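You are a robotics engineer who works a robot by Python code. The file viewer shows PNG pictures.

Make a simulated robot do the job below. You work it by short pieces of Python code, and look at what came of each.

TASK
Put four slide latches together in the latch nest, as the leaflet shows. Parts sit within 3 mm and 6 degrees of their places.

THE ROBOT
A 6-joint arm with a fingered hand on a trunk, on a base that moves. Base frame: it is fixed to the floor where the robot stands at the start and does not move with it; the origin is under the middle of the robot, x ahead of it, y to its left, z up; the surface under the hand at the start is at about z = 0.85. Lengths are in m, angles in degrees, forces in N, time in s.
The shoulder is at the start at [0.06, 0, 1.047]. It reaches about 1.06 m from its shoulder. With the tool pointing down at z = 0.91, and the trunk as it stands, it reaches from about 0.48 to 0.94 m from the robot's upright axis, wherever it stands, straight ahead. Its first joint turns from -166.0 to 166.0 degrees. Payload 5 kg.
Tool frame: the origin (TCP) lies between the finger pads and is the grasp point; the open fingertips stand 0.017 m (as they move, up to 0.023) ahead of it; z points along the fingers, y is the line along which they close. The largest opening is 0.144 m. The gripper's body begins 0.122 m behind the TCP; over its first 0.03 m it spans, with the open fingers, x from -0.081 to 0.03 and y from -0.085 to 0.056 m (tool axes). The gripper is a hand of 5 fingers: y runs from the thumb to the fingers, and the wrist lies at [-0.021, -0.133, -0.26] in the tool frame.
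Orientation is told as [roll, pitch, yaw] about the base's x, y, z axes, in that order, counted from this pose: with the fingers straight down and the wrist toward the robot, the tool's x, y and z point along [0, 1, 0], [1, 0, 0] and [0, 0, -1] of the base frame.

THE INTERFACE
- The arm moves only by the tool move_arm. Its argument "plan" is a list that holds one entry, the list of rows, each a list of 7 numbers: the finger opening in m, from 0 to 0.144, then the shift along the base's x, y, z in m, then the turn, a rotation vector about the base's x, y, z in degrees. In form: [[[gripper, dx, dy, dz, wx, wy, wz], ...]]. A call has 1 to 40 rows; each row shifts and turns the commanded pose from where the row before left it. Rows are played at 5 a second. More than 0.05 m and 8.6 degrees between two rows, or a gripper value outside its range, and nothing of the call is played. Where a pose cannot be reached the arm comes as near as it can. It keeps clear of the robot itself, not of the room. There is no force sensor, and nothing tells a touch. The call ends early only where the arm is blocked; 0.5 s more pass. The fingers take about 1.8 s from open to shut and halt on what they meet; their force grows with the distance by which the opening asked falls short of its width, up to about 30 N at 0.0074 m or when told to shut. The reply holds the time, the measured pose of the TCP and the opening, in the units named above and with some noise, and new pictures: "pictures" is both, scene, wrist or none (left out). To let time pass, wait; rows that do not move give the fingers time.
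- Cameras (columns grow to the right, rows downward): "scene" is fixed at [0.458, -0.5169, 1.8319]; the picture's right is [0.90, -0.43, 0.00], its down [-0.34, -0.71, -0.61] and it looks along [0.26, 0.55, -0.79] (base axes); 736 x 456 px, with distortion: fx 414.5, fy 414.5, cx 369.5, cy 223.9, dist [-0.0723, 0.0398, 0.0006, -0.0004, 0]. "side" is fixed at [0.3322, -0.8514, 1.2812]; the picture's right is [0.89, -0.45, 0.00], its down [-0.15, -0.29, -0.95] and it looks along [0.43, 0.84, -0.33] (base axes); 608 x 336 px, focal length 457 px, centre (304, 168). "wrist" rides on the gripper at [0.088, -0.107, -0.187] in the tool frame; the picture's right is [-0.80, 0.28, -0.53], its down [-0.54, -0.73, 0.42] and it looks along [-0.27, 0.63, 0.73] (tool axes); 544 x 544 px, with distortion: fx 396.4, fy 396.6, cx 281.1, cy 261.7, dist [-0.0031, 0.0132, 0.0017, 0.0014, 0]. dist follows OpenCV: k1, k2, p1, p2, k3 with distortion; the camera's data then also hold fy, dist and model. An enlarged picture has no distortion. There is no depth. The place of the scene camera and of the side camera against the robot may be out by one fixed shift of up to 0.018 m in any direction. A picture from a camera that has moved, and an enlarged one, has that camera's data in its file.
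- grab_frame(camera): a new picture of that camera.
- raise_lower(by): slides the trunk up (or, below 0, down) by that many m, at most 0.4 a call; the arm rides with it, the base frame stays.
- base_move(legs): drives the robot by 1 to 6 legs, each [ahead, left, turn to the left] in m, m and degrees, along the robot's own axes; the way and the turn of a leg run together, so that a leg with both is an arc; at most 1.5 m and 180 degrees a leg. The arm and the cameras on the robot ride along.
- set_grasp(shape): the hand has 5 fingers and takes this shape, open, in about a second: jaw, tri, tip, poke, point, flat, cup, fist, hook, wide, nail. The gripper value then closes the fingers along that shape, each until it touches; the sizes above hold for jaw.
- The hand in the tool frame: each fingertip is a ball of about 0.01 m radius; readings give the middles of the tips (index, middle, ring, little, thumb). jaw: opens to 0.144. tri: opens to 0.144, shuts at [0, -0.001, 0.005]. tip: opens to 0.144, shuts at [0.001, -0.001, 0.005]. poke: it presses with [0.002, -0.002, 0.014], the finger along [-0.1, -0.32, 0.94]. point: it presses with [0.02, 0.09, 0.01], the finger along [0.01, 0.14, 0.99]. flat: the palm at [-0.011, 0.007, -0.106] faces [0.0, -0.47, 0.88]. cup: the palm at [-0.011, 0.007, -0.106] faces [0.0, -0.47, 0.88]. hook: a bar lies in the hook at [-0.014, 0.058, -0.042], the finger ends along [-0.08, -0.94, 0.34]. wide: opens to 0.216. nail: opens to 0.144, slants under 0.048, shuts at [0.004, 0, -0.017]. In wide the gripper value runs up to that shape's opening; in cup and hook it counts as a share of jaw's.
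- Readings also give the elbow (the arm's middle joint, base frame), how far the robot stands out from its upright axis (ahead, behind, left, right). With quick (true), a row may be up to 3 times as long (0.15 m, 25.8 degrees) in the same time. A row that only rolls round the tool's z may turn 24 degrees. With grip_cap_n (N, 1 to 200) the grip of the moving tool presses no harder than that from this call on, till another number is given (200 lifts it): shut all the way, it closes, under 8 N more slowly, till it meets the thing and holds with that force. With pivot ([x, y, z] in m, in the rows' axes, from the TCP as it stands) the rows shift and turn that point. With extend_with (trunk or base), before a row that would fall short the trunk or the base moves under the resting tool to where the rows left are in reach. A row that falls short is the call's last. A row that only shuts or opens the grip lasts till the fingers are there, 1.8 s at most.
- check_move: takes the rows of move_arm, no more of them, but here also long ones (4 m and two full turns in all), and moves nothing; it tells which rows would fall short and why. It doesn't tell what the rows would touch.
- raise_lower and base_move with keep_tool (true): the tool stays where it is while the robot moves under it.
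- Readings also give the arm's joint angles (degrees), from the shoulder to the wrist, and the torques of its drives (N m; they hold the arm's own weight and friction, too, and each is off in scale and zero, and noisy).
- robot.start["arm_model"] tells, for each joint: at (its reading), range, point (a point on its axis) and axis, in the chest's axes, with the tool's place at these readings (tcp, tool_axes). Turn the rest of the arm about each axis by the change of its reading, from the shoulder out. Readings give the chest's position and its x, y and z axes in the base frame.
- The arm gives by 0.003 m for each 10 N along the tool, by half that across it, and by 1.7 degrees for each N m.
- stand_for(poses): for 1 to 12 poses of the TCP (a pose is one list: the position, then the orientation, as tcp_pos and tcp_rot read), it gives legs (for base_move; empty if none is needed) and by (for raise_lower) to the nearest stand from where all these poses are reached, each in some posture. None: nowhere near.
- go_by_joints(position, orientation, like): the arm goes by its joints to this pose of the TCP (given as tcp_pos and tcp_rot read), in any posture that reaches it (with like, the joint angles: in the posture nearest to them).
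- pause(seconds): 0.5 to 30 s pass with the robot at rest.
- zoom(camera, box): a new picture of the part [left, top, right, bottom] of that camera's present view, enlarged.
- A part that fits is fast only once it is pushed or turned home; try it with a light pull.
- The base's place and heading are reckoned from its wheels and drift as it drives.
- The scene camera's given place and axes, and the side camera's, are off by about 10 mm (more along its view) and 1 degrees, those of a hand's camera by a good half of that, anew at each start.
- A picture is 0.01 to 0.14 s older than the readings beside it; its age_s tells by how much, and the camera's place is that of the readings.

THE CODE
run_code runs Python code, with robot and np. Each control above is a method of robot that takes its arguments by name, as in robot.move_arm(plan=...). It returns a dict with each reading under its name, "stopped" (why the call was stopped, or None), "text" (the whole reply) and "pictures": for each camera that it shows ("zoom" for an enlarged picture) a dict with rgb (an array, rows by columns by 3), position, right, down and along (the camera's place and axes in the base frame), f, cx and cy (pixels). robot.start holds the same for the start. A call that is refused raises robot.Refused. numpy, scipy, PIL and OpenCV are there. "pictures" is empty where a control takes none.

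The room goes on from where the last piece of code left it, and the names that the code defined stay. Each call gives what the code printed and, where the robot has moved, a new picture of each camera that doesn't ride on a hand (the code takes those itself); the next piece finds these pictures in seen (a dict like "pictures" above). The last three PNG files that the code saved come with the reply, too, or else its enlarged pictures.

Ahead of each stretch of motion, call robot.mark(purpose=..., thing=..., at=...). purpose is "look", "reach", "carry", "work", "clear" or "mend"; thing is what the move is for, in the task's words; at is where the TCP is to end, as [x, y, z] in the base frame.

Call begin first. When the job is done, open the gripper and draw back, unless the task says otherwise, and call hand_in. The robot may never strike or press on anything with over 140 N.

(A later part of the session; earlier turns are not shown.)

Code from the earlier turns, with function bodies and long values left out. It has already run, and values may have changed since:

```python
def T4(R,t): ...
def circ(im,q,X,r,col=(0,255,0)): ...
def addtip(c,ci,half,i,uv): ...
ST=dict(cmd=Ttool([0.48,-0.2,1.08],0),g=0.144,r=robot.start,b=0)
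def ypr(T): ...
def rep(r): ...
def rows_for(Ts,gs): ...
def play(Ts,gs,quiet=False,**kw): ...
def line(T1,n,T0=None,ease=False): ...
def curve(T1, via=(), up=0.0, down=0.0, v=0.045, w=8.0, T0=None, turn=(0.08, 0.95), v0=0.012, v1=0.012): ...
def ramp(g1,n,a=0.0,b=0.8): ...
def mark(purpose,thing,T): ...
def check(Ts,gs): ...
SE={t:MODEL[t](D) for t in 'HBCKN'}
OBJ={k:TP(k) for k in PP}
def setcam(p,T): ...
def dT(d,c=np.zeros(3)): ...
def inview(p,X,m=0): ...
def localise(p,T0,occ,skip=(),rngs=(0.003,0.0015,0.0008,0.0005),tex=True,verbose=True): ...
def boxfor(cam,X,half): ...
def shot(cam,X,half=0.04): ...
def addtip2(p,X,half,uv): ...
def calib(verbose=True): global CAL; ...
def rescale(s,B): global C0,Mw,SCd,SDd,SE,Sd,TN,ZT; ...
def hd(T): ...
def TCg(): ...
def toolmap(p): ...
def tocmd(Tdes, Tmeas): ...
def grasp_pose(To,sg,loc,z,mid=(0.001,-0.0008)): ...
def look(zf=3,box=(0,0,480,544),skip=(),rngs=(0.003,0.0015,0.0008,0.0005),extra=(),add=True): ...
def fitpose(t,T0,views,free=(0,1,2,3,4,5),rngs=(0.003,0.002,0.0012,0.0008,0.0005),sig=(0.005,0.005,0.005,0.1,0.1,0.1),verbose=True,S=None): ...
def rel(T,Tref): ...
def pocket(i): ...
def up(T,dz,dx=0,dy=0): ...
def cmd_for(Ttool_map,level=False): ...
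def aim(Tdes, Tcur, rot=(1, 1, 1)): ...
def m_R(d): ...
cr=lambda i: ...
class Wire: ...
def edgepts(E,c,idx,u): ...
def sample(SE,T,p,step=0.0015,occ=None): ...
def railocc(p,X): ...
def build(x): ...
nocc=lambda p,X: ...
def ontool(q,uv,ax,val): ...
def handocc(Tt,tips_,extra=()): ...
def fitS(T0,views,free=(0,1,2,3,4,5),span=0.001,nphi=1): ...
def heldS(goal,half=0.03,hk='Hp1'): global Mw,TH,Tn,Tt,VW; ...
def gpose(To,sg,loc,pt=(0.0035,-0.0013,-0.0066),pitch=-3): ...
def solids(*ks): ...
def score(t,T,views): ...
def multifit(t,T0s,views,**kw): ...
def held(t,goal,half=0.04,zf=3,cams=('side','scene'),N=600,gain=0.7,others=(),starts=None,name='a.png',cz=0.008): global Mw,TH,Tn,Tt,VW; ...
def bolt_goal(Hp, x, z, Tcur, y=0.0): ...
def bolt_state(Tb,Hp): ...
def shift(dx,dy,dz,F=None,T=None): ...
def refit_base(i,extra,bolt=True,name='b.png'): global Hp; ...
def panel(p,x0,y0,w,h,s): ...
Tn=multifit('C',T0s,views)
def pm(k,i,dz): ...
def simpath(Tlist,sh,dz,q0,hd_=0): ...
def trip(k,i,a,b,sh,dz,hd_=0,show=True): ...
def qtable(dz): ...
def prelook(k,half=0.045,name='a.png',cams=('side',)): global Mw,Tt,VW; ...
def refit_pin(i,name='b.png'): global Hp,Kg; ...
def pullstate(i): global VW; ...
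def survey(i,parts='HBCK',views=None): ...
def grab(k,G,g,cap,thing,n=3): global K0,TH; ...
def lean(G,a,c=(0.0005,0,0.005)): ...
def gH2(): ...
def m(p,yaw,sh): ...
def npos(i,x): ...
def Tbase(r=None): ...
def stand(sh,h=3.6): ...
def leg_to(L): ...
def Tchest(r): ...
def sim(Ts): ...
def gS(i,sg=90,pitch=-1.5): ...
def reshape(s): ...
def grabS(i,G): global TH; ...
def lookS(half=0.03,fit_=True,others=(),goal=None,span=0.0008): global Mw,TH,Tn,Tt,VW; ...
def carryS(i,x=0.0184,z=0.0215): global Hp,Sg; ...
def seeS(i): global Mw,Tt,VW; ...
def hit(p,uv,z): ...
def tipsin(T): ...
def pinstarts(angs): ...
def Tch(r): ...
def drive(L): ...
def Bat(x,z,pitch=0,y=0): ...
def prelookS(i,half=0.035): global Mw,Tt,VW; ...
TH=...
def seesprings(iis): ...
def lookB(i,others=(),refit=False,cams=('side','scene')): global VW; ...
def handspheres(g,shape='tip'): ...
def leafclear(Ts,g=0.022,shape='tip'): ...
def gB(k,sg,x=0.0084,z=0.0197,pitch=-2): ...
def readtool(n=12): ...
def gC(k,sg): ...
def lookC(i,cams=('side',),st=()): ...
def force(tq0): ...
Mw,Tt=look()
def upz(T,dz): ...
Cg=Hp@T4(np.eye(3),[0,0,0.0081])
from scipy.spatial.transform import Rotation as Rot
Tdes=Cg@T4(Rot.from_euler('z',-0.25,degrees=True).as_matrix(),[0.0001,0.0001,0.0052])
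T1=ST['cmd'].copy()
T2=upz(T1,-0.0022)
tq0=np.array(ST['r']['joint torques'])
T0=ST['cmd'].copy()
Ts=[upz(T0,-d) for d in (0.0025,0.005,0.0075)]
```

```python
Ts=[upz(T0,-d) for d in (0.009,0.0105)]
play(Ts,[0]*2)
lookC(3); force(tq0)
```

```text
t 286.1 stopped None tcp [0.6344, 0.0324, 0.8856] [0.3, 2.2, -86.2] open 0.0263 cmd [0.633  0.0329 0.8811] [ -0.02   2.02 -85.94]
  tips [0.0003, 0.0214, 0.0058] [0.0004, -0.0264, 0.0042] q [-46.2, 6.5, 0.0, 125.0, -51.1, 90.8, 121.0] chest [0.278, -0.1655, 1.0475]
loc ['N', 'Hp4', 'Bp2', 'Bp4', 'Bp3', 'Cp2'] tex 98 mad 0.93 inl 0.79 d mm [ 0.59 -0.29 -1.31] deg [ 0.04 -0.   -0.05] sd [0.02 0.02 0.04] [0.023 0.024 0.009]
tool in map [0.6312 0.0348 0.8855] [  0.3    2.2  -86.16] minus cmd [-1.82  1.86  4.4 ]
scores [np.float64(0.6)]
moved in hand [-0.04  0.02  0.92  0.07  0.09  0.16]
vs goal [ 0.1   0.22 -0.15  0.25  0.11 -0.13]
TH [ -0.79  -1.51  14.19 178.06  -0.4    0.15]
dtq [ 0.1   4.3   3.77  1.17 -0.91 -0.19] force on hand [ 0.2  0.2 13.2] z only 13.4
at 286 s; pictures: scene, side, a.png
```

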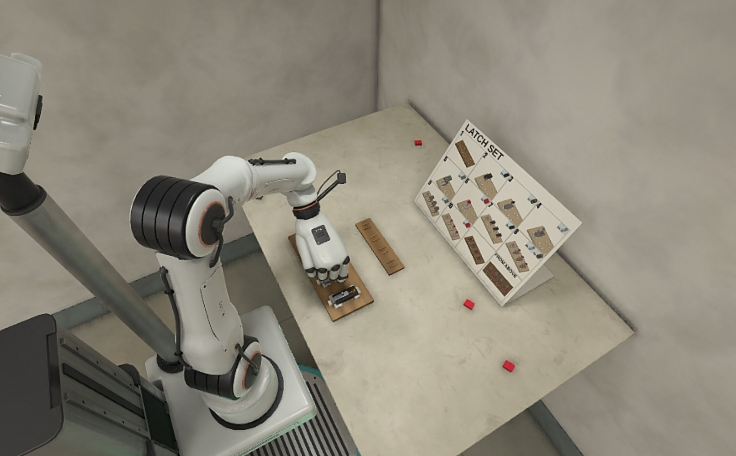

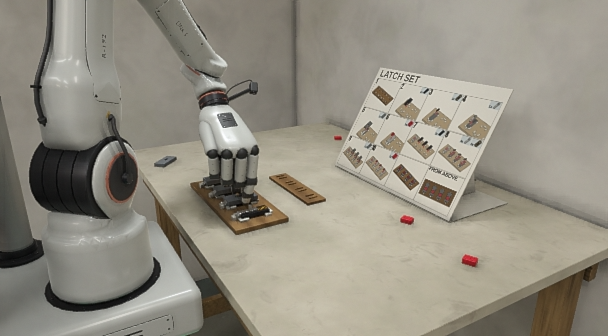

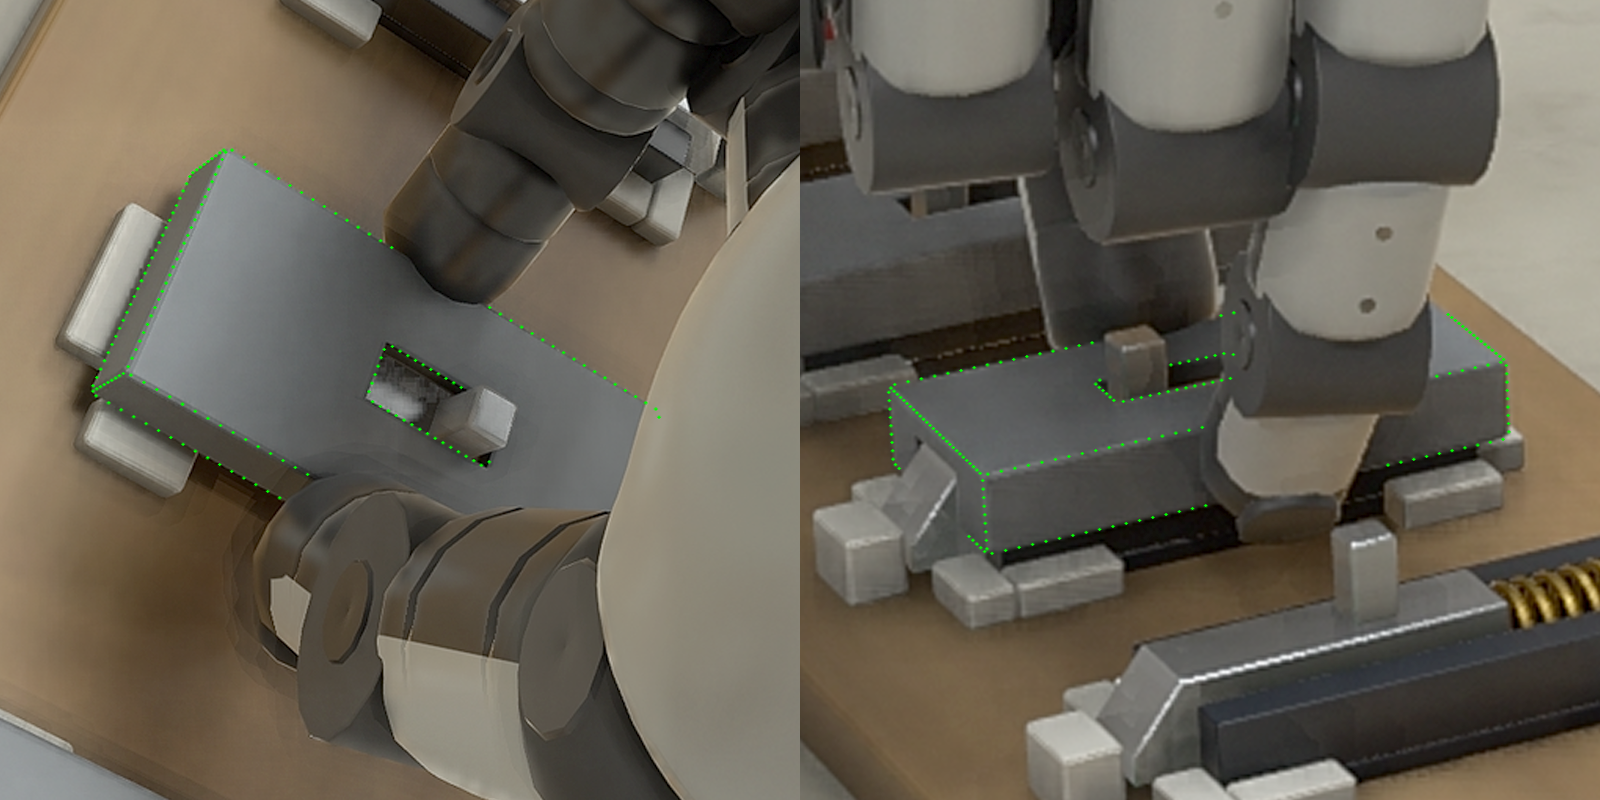

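```python
OBJ['Cp3']=up(Cg,0.0)
G=gC('C4',90)
print(np.round(G[:3,3],4),np.round(ypr(G),1))
Tc=ST['cmd'].copy()
Tr=upz(Tc,0.005)
Tl=[upz(Tr,0.009),upz(Tr,0.024)]
Tend=cmd_for(upz(G,0.021))
print(np.round(Tend[:3,3],4),np.round(ypr(Tend),1))
T2=curve(Tend,via=[(0.615,0.13,0.945),(0.565,0.35,0.94)],up=0.02,down=0.015,T0=Tl[1],v0=0.02)
Ts=[Tr,Tr]+Tl+list(T2); gs=[0,0.042,0.042,0.042]+[0.05]*len(T2)
print(check(Ts,gs),leafclear(Ts,0.05))
for T in Ts: print(np.round(T[:3,3],3), np.round(ypr(T),1))
q=sim(Ts); print(np.round(np.array(q)[::3],0), np.round(q[-1]))
```

```text
[0.5388 0.4337 0.8674] [  0.   0. -41.]
[0.541  0.4319 0.889 ] [  0.   0. -41.]
True [294. 294. 299. 306. 316. 329. 335. 338. 339. 343. 352. 367. 385. 403. 415. 419.]
[0.633 0.033 0.886] [ -0.    2.  -85.9]
[0.633 0.033 0.886] [ -0.    2.  -85.9]
[0.633 0.033 0.895] [ -0.    2.  -85.9]
[0.633 0.033 0.91 ] [ -0.    2.  -85.9]
[0.63  0.049 0.927] [ -0.    2.  -85.9]
[0.623 0.084 0.938] [ -0.    1.9 -83.4]
[0.615 0.125 0.94 ] [ -0.    1.7 -78.9]
[0.606 0.167 0.942] [ -0.    1.5 -73.7]
[0.597 0.208 0.943] [ -0.    1.2 -68.1]
[0.588 0.249 0.942] [ -0.    1.  -62.4]
[0.578 0.29  0.939] [ -0.    0.7 -56.7]
[0.568 0.331 0.933] [ -0.    0.5 -51.2]
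[0.558 0.371 0.926] [ -0.    0.2 -46.3]
[0.549 0.403 0.915] [ -0.    0.1 -42.7]
[0.543 0.424 0.901] [  0.   0. -41.]
[0.541 0.432 0.889] [  0.   0. -41.]
[[-47.   7. 125. -51.  91. 121.   0.]
 [-47.   4. 124. -53.  95. 117.   0.]
 [-57.  10. 112. -55. 104. 113.   0.]
 [-68.  21.  97. -59. 108. 106.   0.]
 [-76.  35.  79. -64. 109.  97.   0.]
 [-79.  45.  68. -65. 109.  94.   0.]] [-79.  45.  68. -65. 109.  94.   0.]
at 286 s; pictures: scene, side
```

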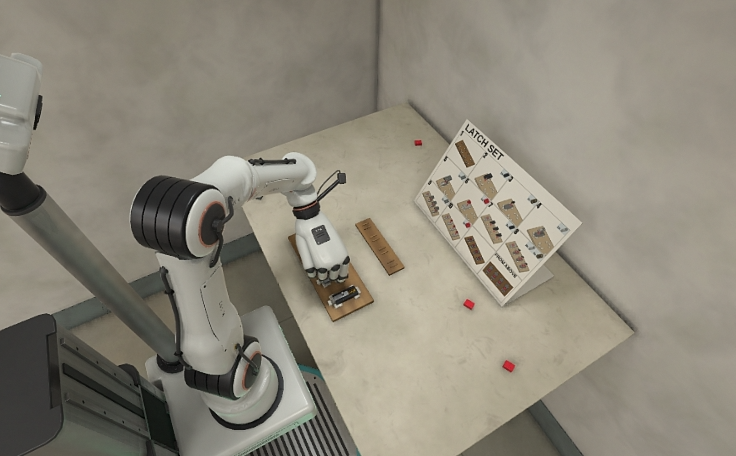

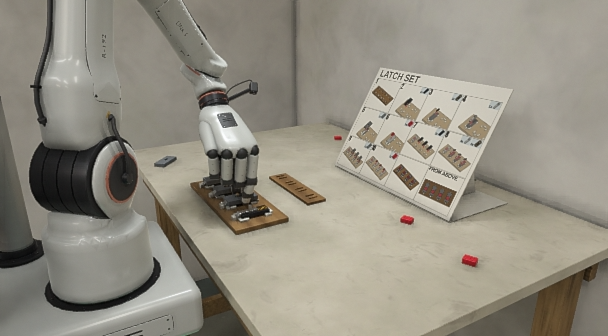

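```python
mark('clear','cover',Ts[1])
play(Ts[:2],gs[:2])
mark('reach','cover',Ts[-1])
play(Ts[2:],gs[2:])
prelook('C4',half=0.05,cams=('scene',))
```

```text
t 287.7 stopped None tcp [0.634, 0.0324, 0.8855] [0.0, 2.1, -86.1] open 0.0425 cmd [0.633  0.0329 0.8861] [ -0.02   2.02 -85.94]
  tips [-0.0004, 0.0316, 0.0067] [-0.0008, -0.0316, 0.0039] q [-46.2, 6.5, 0.0, 125.0, -51.1, 90.9, 120.8] chest [0.2784, -0.1652, 1.0474]
t 291.0 stopped None tcp [0.5417, 0.4316, 0.8881] [-0.1, -0.2, -41.3] open 0.048 cmd [0.541  0.4319 0.889 ] [  0.     0.   -40.97]
  tips [0.0009, 0.034, 0.0061] [0.0003, -0.0362, 0.0037] q [-78.6, 44.3, 0.0, 68.4, -65.3, 109.3, 94.5] chest [0.2771, -0.1641, 1.0457]
loc ['K1', 'N', 'R'] tex 133 mad 0.40 inl 0.96 d mm [ 0.22  0.35 -0.05] deg [-0.01 -0.03 -0.01] sd [0.06 0.04 0.09] [0.009 0.022 0.007]
tool in map [0.5386 0.4337 0.8878] [ -0.1   -0.17 -41.22] minus cmd [-2.46  1.79 -1.21]
C4 moved [ 0.05  0.03  0.    0.    0.   -0.06] score 0.63
at 291 s; pictures: scene, side, a.png
```

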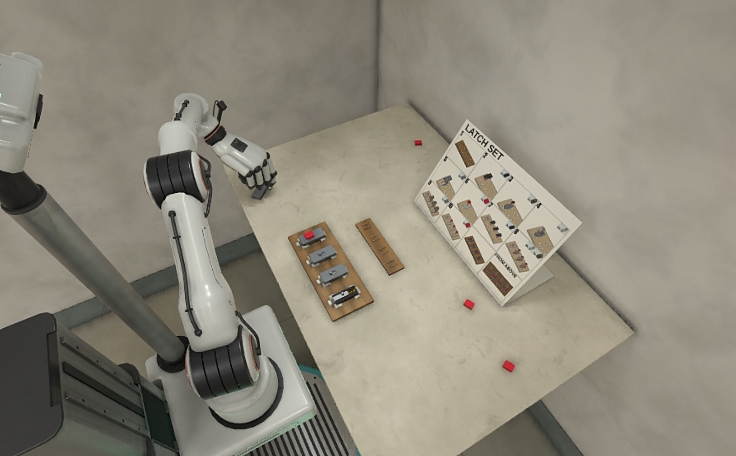

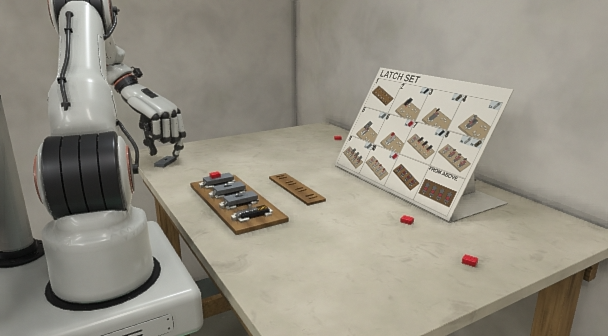

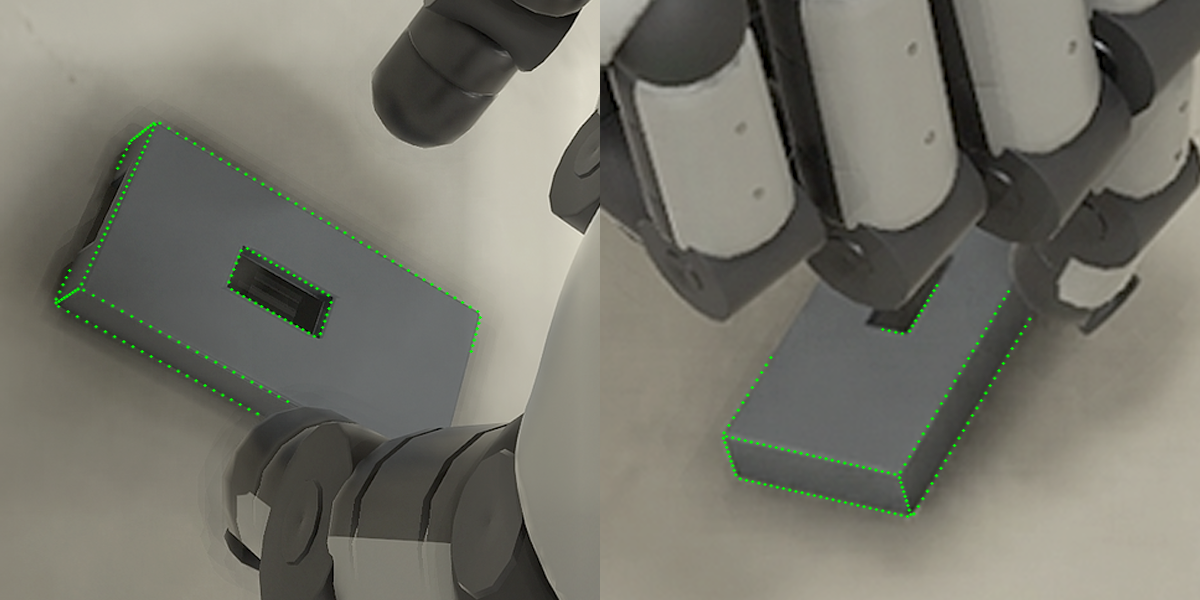

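```python
G=gC('C4',90); K0=OBJ['C4'].copy()
grab('C4',G,0.05,7,'cover')
held('C',K0,half=0.05,cams=('scene',))
print(np.round(TH[:3,3]*1000,1))
```

```text
t 293.7 stopped None tcp [0.5407, 0.4306, 0.8674] [0.0, 0.1, -41.1] open 0.0249 cmd [0.5413 0.4318 0.8686] [  0.     0.   -40.97]
  tips [-0.0006, 0.0232, 0.0056] [-0.0001, -0.0248, 0.004] q [-78.6, 45.4, 0.0, 69.4, -63.9, 106.6, 97.0] chest [0.277, -0.1642, 1.0457]
loc ['K1', 'N', 'R'] tex 140 mad 0.40 inl 0.97 d mm [ 0.97  0.7  -0.02] deg [ 0.02  0.01 -0.06] sd [0.06 0.04 0.08] [0.009 0.021 0.007]
tool in map [0.538  0.4338 0.8682] [  0.05   0.03 -41.21] minus cmd [-3.32  1.97 -0.4 ]
scores [np.float64(0.64)]
moved in hand [-0.62  0.88 -0.9   0.06  0.25  0.93]
vs goal [-0.21  0.12 -0.08  0.02  0.3   0.74]
[ 1.8 -0.3 16.9]
at 294 s; pictures: scene, side, a.png
```

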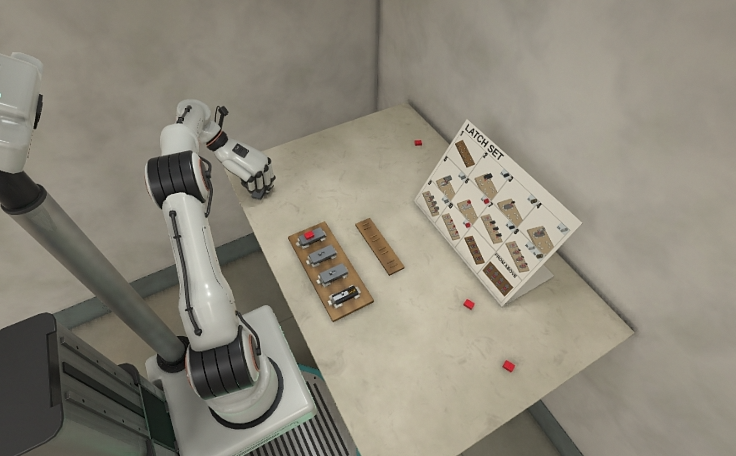

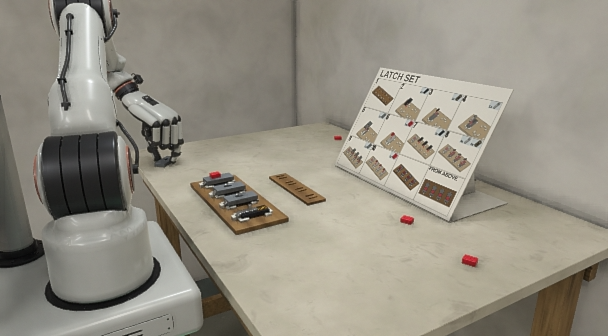

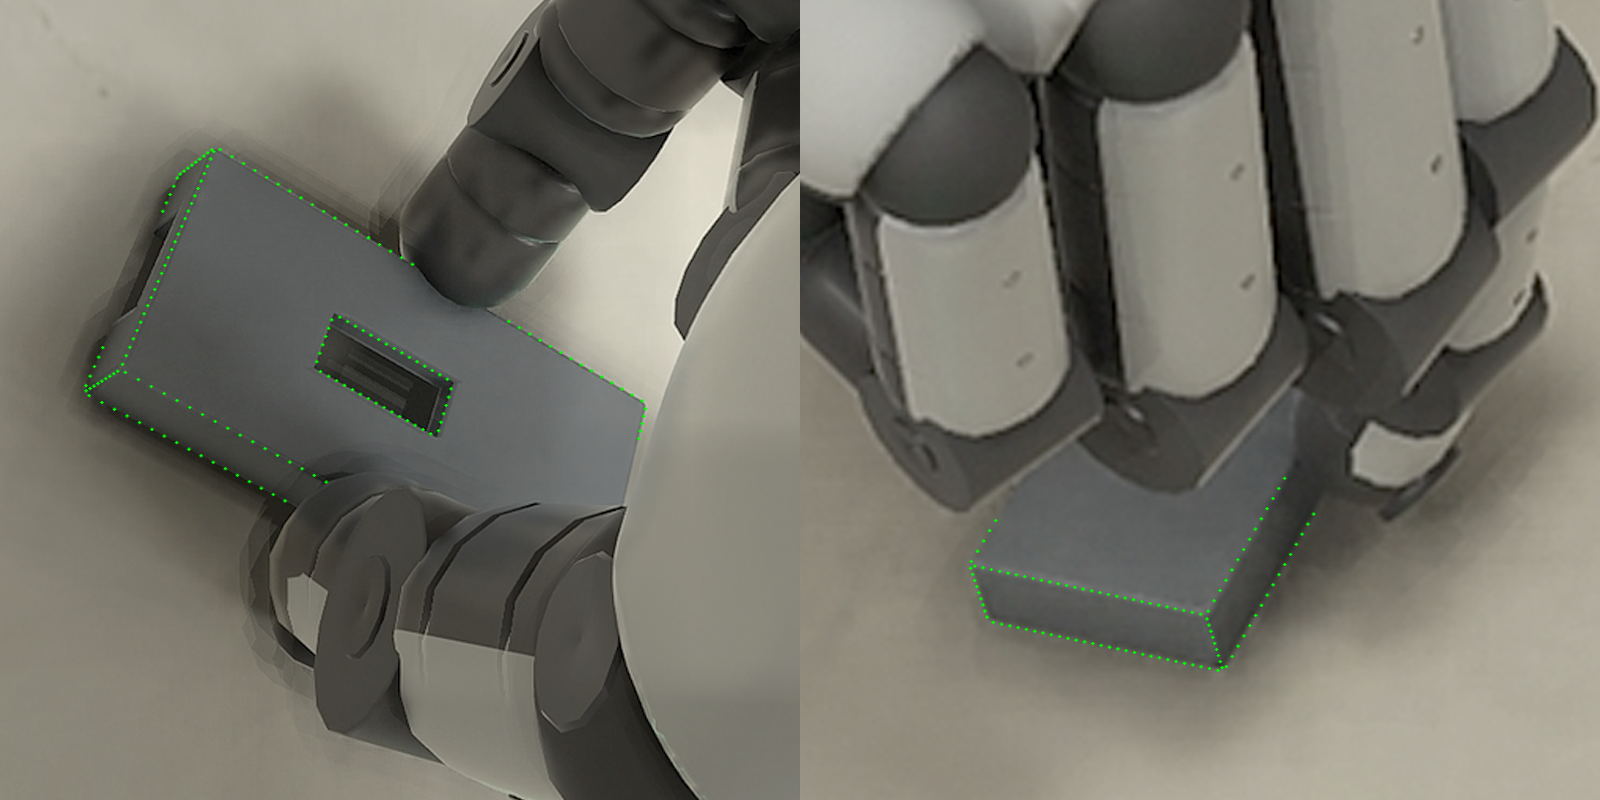

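```python
T0=ST['cmd'].copy()
Ts=[upz(T0,0.006),upz(T0,0.014)]
mark('carry','cover',Ts[-1])
play(Ts,[0,0])
held('C',K0,half=0.05,cams=('scene',))
print(np.round(TH[:3,3]*1000,1)); print(np.round(TH[:3,:3],3))
OBJ.pop('C4',None)
Hp=OBJ['Hp4']; Cg=Hp@T4(np.eye(3),[0,0,0.0081])
T1=aim(up(Cg,0.0235),Tn)
print(np.round(T1[:3,3],4),np.round(ypr(T1),2))
Ts=curve(T1,via=[(0.57,0.34,0.945),(0.64,0.06,0.95)],up=0.012,down=0.018,v=0.035)
print(len(Ts),check(Ts,[0]*len(Ts)))
for T in Ts: print(np.round(T[:3,3],3), np.round(ypr(T),1))
q=sim(Ts); print(np.round(np.array(q)[::2],0), np.round(q[-1]))
```

```text
t 294.6 stopped None tcp [0.5417, 0.4298, 0.8825] [0.0, 0.1, -41.2] open 0.0248 cmd [0.5413 0.4318 0.8826] [  0.     0.   -40.97]
  tips [-0.0006, 0.0232, 0.0056] [-0.0001, -0.0248, 0.004] q [-78.6, 44.5, 0.0, 69.0, -64.7, 108.1, 95.6] chest [0.2771, -0.1641, 1.0457]
loc ['K1', 'N', 'R'] tex 157 mad 0.37 inl 0.97 d mm [ 0.07 -0.57  0.2 ] deg [ 0.    0.04 -0.11] sd [0.05 0.04 0.08] [0.008 0.02  0.006]
tool in map [0.5384 0.4335 0.8817] [  0.08   0.06 -41.21] minus cmd [-2.89  1.65 -0.96]
scores [np.float64(0.48)]
moved in hand [ 0.05  0.09 -0.35  0.13 -0.71 -0.58]
vs goal [-0.21  0.74 13.01  0.12 -0.38  0.16]
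[ 1.8 -0.2 17.2]
[[-1.     0.006  0.008]
 [ 0.006  1.    -0.003]
 [-0.008 -0.003 -1.   ]]
[ 0.639  -0.0338  0.9132] [ 0.38  0.12 93.78]
20 True
[0.545 0.42  0.897] [  0.   0. -41.]
[0.553 0.394 0.914] [  0.    0.  -38.4]
[0.561 0.366 0.925] [  0.    0.  -30.5]
[0.569 0.338 0.932] [  0.1   0.  -22.5]
[0.576 0.313 0.937] [  0.1   0.  -14.5]
[0.582 0.289 0.94 ] [ 0.1  0.  -6.5]
[0.588 0.266 0.943] [0.1 0.  1.5]
[0.594 0.244 0.945] [0.1 0.  9.5]
[0.599 0.222 0.947] [ 0.2  0.1 17.4]
[0.605 0.2   0.948] [ 0.2  0.1 25.4]
[0.61  0.178 0.948] [ 0.2  0.1 33.4]
[0.615 0.156 0.948] [ 0.2  0.1 41.4]
[0.62  0.133 0.947] [ 0.3  0.1 49.4]
[0.625 0.11  0.947] [ 0.3  0.1 57.3]
[0.629 0.085 0.946] [ 0.3  0.1 65.3]
[0.633 0.06  0.944] [ 0.3  0.1 73.3]
[0.637 0.032 0.942] [ 0.3  0.1 81.3]
[0.639 0.001 0.937] [ 0.4  0.1 89.3]
[ 0.639 -0.024  0.926] [ 0.4  0.1 93.8]
[ 0.639 -0.034  0.913] [ 0.4  0.1 93.8]
[[ -78.   42.   71.  -65.  108.   95.    0.]
 [ -77.   28.   89.  -64.   95.   94.    0.]
 [ -74.   15.  107.  -63.   79.   90.    0.]
 [ -70.    3.  121.  -62.   62.   82.    0.]
 [ -63.   -8.  132.  -57.   46.   69.    0.]
 [ -51.  -17.  139.  -38.   29.   38.    0.]
 [ -36.  -21.  143.    9.   26.  -29.    0.]
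 [ -21.  -20.  142.   31.   42.  -82.    0.]
 [  -7.  -15.  139.   29.   62. -114.    0.]
 [   3.   -9.  136.   21.   74. -137.    0.]] [   4.   -8.  137.   22.   73. -139.    0.]
at 295 s; pictures: scene, side, a.png
```

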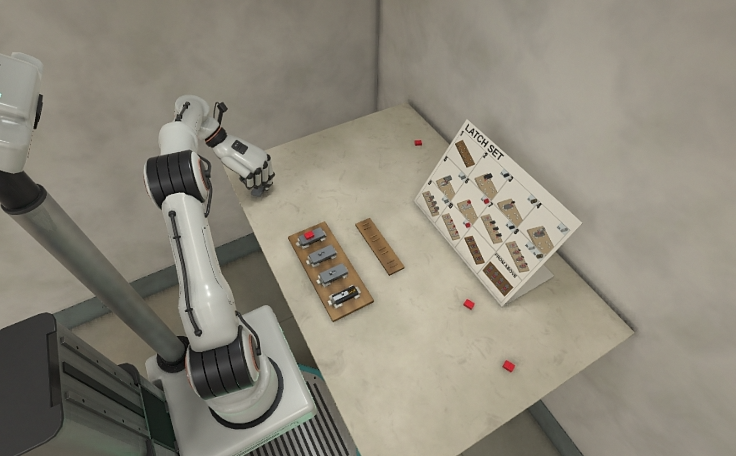

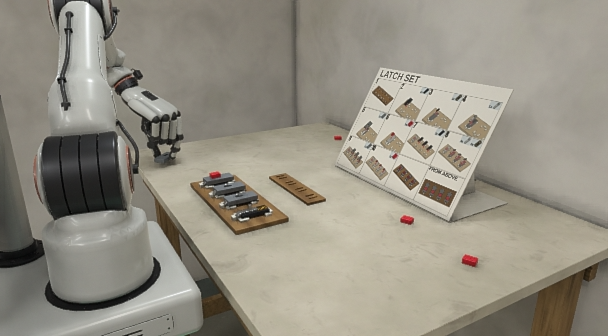

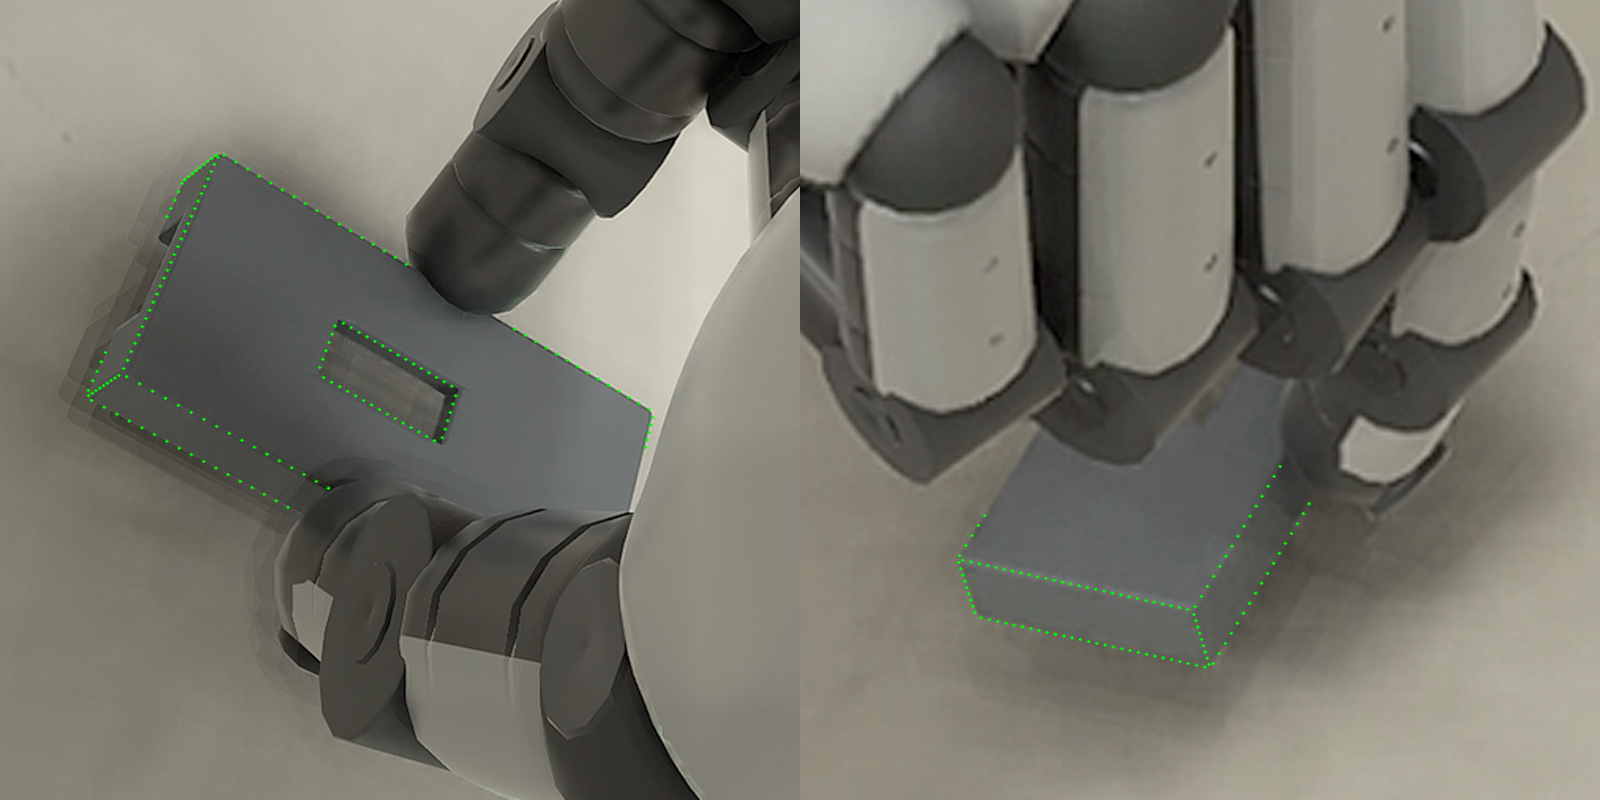

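```python
Ts=curve(T1,via=[(0.60,0.33,0.945),(0.685,0.09,0.955)],up=0.012,down=0.018,v=0.035)
ok=check(Ts,[0]*len(Ts)); q=np.array(sim(Ts)); print(len(Ts),ok,np.round(q.max(0)),np.round(np.abs(np.diff(q,axis=0)).max(0)), leafclear(Ts,0.03).min())
for T in Ts[-4:]: print(np.round(T[:3,3],3), np.round(ypr(T),1))
assert ok and q[:,2].max()<143
mark('carry','cover',T1)
play(Ts,[0]*len(Ts))
held('C',Cg,half=0.05,cams=('side',))
VW=[Mw,shot('side',Hp[:3,3],0.05)]
refit_base(4,[(SE['C'][0],Tn)],bolt=True)
Hp=OBJ['Hp4']; Cg=Hp@T4(np.eye(3),[0,0,0.0081])
print(rel(Tn,Cg)); print(np.round(TH[:3,3]*1000,1))
```

```text
21 True [  4.  42. 138.  33. 108.  95.   0.] [ 7.  7. 10. 24.  9. 34.  0.] 254.0
[0.661 0.026 0.943] [ 0.3  0.1 82.7]
[ 0.651 -0.002  0.934] [ 0.4  0.1 90.2]
[ 0.642 -0.025  0.925] [ 0.4  0.1 93.8]
[ 0.639 -0.034  0.913] [ 0.4  0.1 93.8]
t 299.7 stopped None tcp [0.6399, -0.0344, 0.9121] [0.4, 0.1, 93.5] open 0.0242 cmd [ 0.639  -0.0338  0.9132] [ 0.38  0.12 93.78]
  tips [-0.0006, 0.0232, 0.0056] [0.0011, -0.0241, 0.0039] q [4.5, -7.7, 0.0, 137.0, 22.2, 73.3, -139.1] chest [0.2783, -0.166, 1.0475]
loc ['N', 'Cp1', 'Bp1', 'Hp1', 'Kp1', 'Hp3', 'Hp4', 'Hp2', 'Bp2', 'Bp4', 'Bp3', 'Cp2', 'Cp3'] tex 9 mad 0.83 inl 0.91 d mm [-0.44  0.56  0.52] deg [-0.02  0.06 -0.07] sd [0.03 0.04 0.07] [0.018 0.029 0.009]
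tool in map [ 0.6371 -0.033   0.9129] [ 0.5   0.09 93.58] minus cmd [-1.86  0.74 -0.31]
scores [np.float64(0.63)]
moved in hand [-0.76  0.   -0.92  0.19  0.89 -1.58]
vs goal [ 0.2  -0.95 23.23  0.28  0.94 -1.53]
fit H 275 0.63 0.98 sd [0.03 0.04 0.05]
housing [-0.36  0.66  0.1   0.    0.    0.41]
fit B 208 1.0 0.9 sd [0.05 0.07 0.09]
bolt [-15.82   0.31   2.76   0.     0.     0.04]
[ 0.2  -0.84 23.23  0.28  0.94 -1.76]
[ 2.5 -0.2 18.2]
at 300 s; pictures: scene, side, a.png, b.png
```

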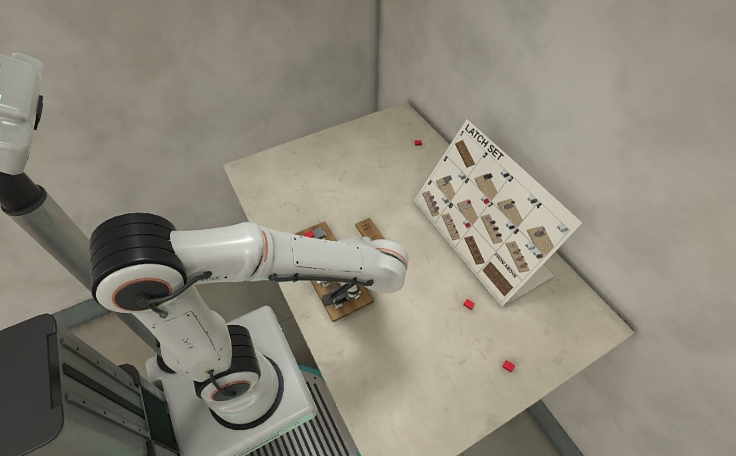

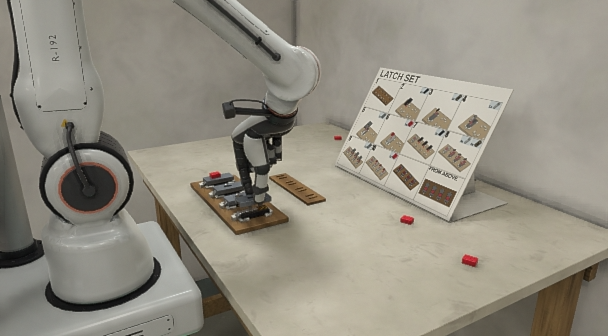

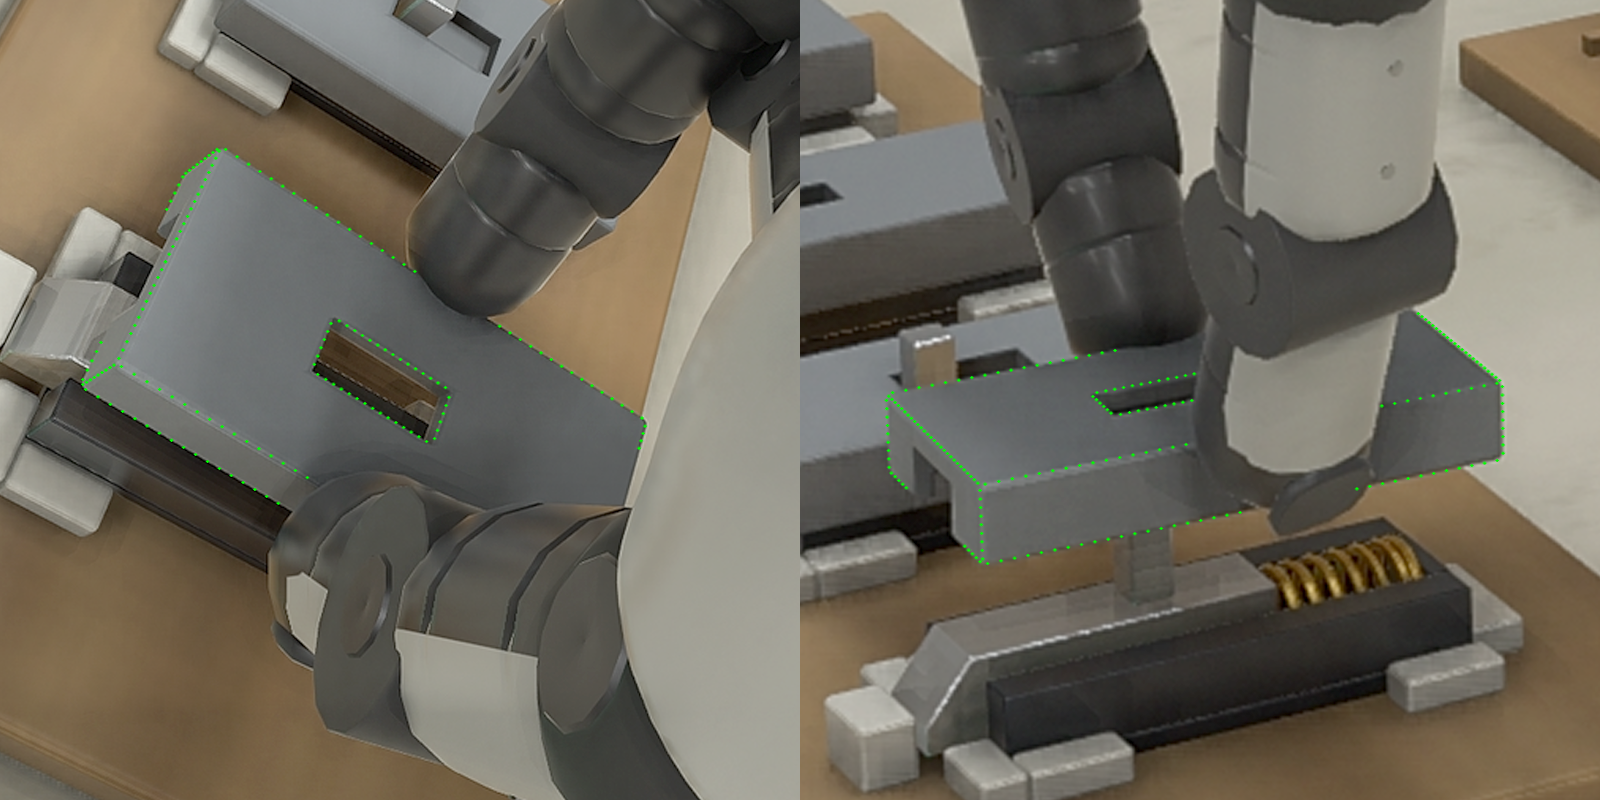

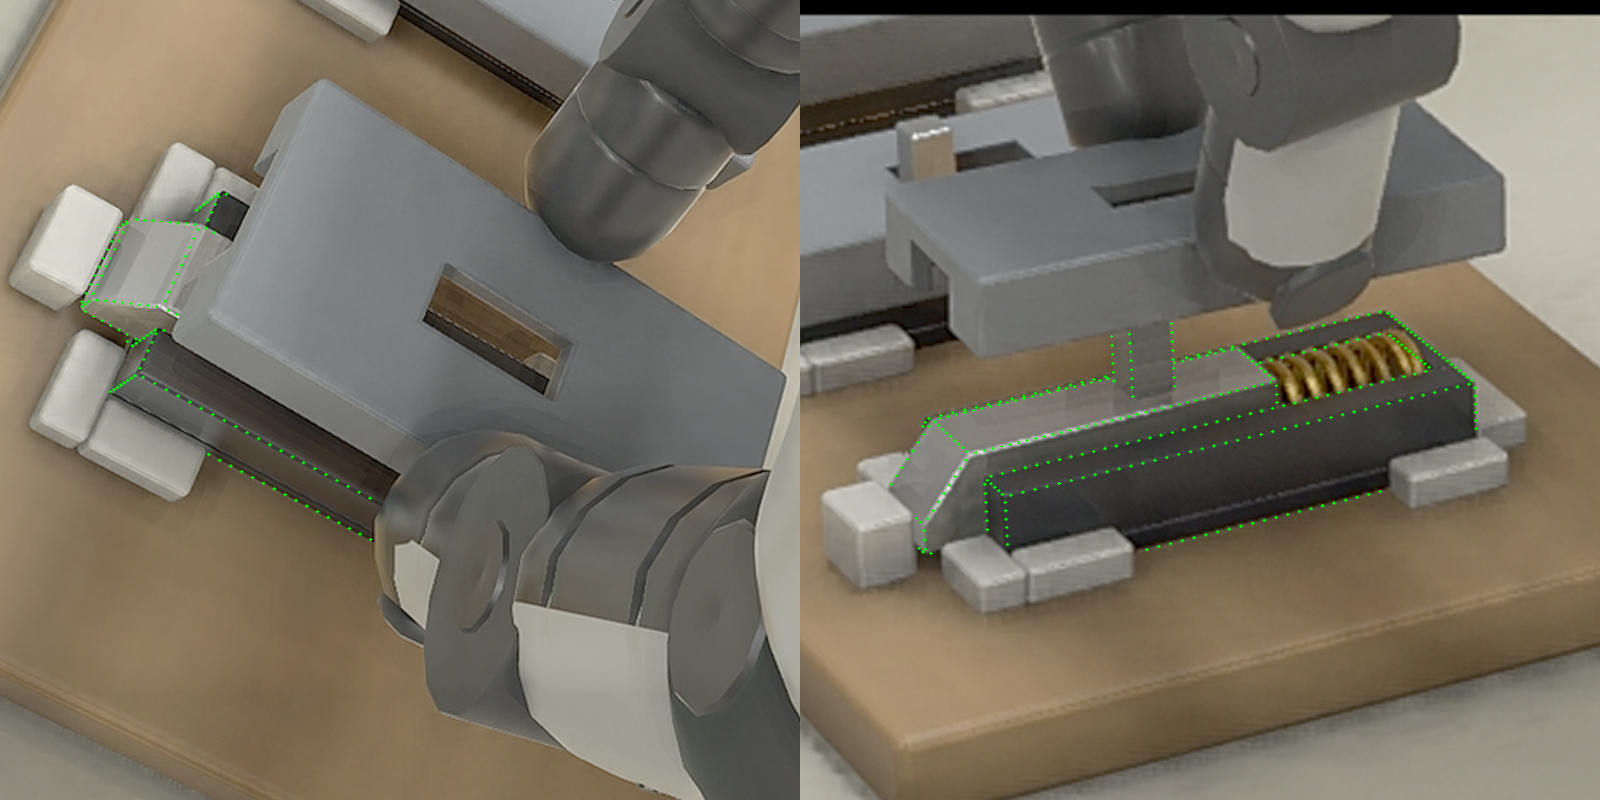

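```python
T1=aim(up(Cg,0.0107),Tn,rot=(0.6,0.7,0.85))
print(np.round((T1[:3,3]-ST['cmd'][:3,3])*1000,2),np.round(ypr(T1),2))
mark('carry','cover',T1)
Ts=line(T1,2); play(Ts,[0]*2)
lookC(4)
```

```text
[ -0.48   0.93 -12.5 ] [-0.28  0.3  95.27]
t 300.6 stopped None tcp [0.6399, -0.0342, 0.899] [-0.4, 0.1, 94.9] open 0.0242 cmd [ 0.6385 -0.0328  0.9007] [-0.28  0.3  95.27]
  tips [-0.0006, 0.0232, 0.0056] [0.0011, -0.0241, 0.0039] q [4.3, -6.5, 0.0, 137.9, 23.5, 71.4, -141.4] chest [0.2784, -0.166, 1.0475]
loc ['N', 'Cp1', 'Bp1', 'Hp1', 'Kp1', 'Hp3', 'Hp4', 'Hp2', 'Bp2', 'Bp4', 'Bp3', 'Cp2', 'Cp3'] tex 19 mad 0.80 inl 0.90 d mm [-0.45  0.26 -0.52] deg [-0.06  0.06 -0.02] sd [0.03 0.03 0.06] [0.017 0.024 0.009]
tool in map [ 0.6364 -0.0326  0.8998] [-0.26  0.21 94.95] minus cmd [-2.14  0.22 -0.89]
scores [np.float64(0.62)]
moved in hand [ 0.    0.    0.03  0.31 -0.03 -0.  ]
vs goal [-0.28 -0.47 10.15  0.49  0.14 -0.38]
TH [   2.52   -0.22   18.14 -179.3    -0.41 -178.77]
at 301 s; pictures: scene, side, a.png
```

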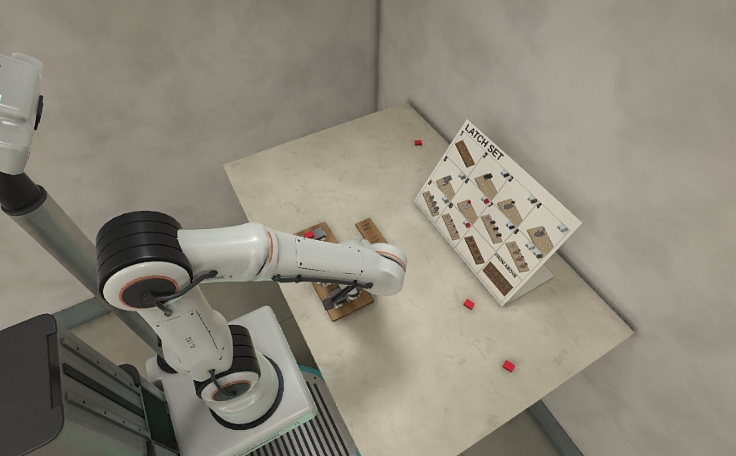

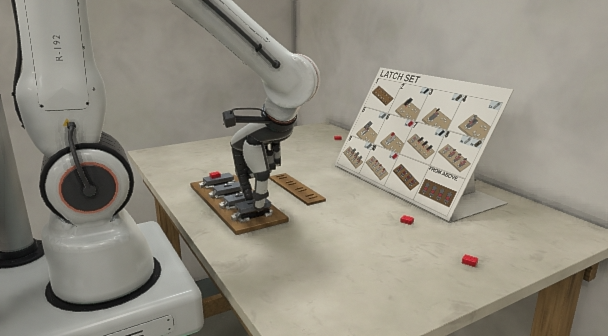

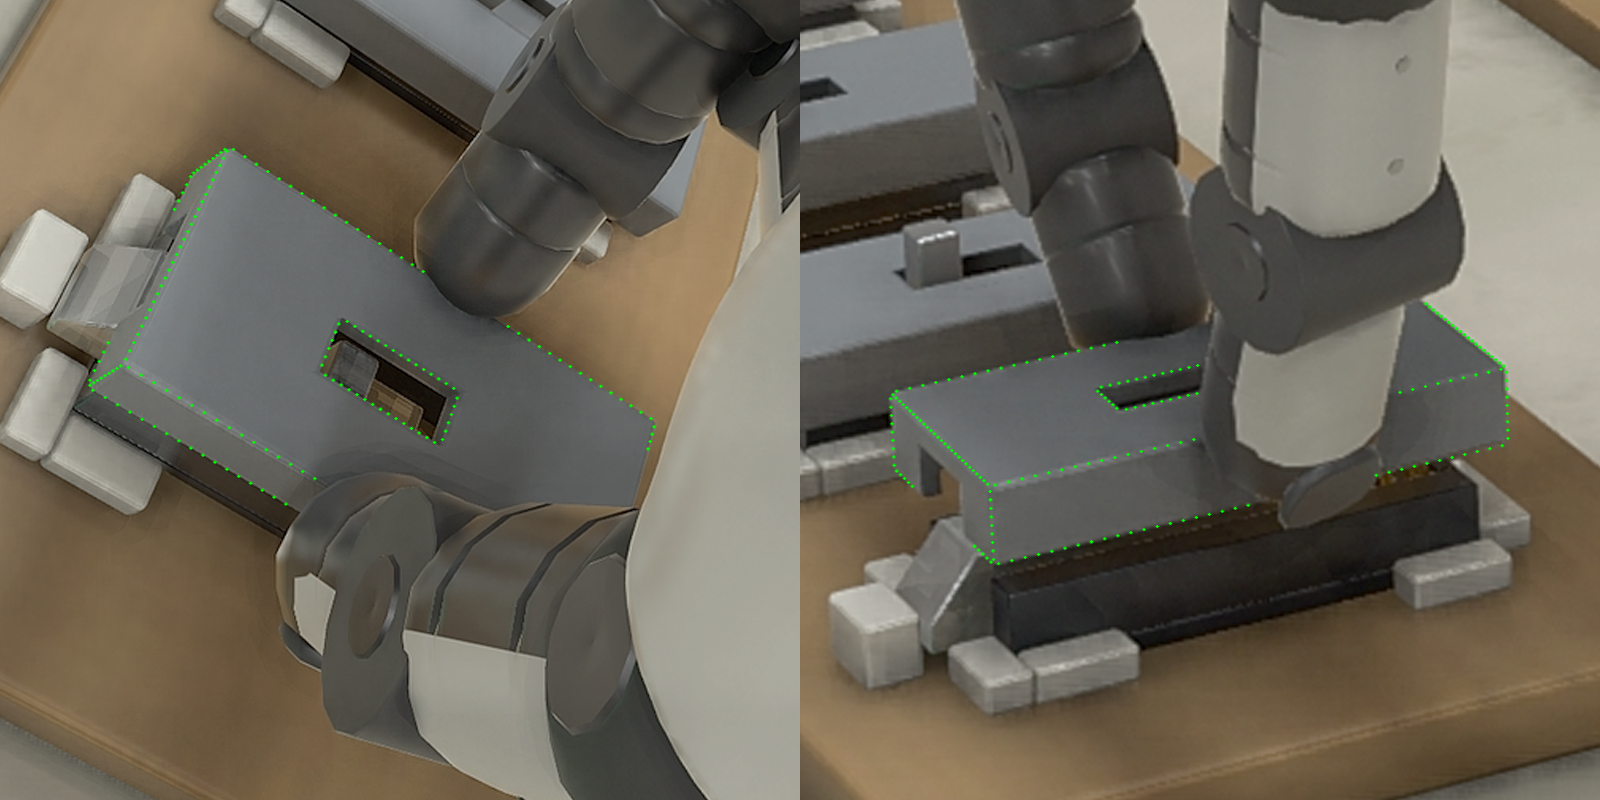

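```python
T1=aim(up(Cg,0.005),Tn,rot=(0.4,0.3,0.5))
print(np.round((T1[:3,3]-ST['cmd'][:3,3])*1000,2),np.round(ypr(T1),2))
Tm=T1.copy(); Tm[2,3]=ST['cmd'][2,3]-0.0012
mark('carry','cover',T1)
play([Tm,T1],[0]*2)
lookC(4); tq0=np.array(ST['r']['joint torques'])
```

```text
[ 0.23  0.56 -5.15] [-0.32  0.5  95.46]
t 301.4 stopped None tcp [0.6397, -0.0345, 0.8951] [-0.4, 0.1, 94.9] open 0.0244 cmd [ 0.6387 -0.0323  0.8955] [-0.32  0.5  95.46]
  tips [-0.0006, 0.0232, 0.0056] [0.0011, -0.0241, 0.0039] q [4.2, -5.8, 0.0, 138.1, 24.2, 70.5, -141.7] chest [0.2783, -0.166, 1.0475]
loc ['N', 'Cp1', 'Bp1', 'Hp1', 'Kp1', 'Hp3', 'Hp4', 'Hp2', 'Bp2', 'Bp4', 'Bp3', 'Cp2', 'Cp3'] tex 15 mad 0.77 inl 0.90 d mm [0.38 0.5  0.6 ] deg [-0.11  0.04 -0.01] sd [0.02 0.03 0.06] [0.016 0.023 0.009]
tool in map [ 0.6368 -0.0319  0.8949] [-0.27  0.19 94.91] minus cmd [-1.96  0.35 -0.65]
scores [np.float64(0.61)]
moved in hand [ 0.39  0.06 -0.05  0.23 -0.98  0.25]
vs goal [ 0.56  0.25  5.19  0.74 -0.85 -0.19]
TH [   2.13   -0.17   18.19 -179.08    0.57 -179.01]
at 301 s; pictures: scene, side, a.png
```

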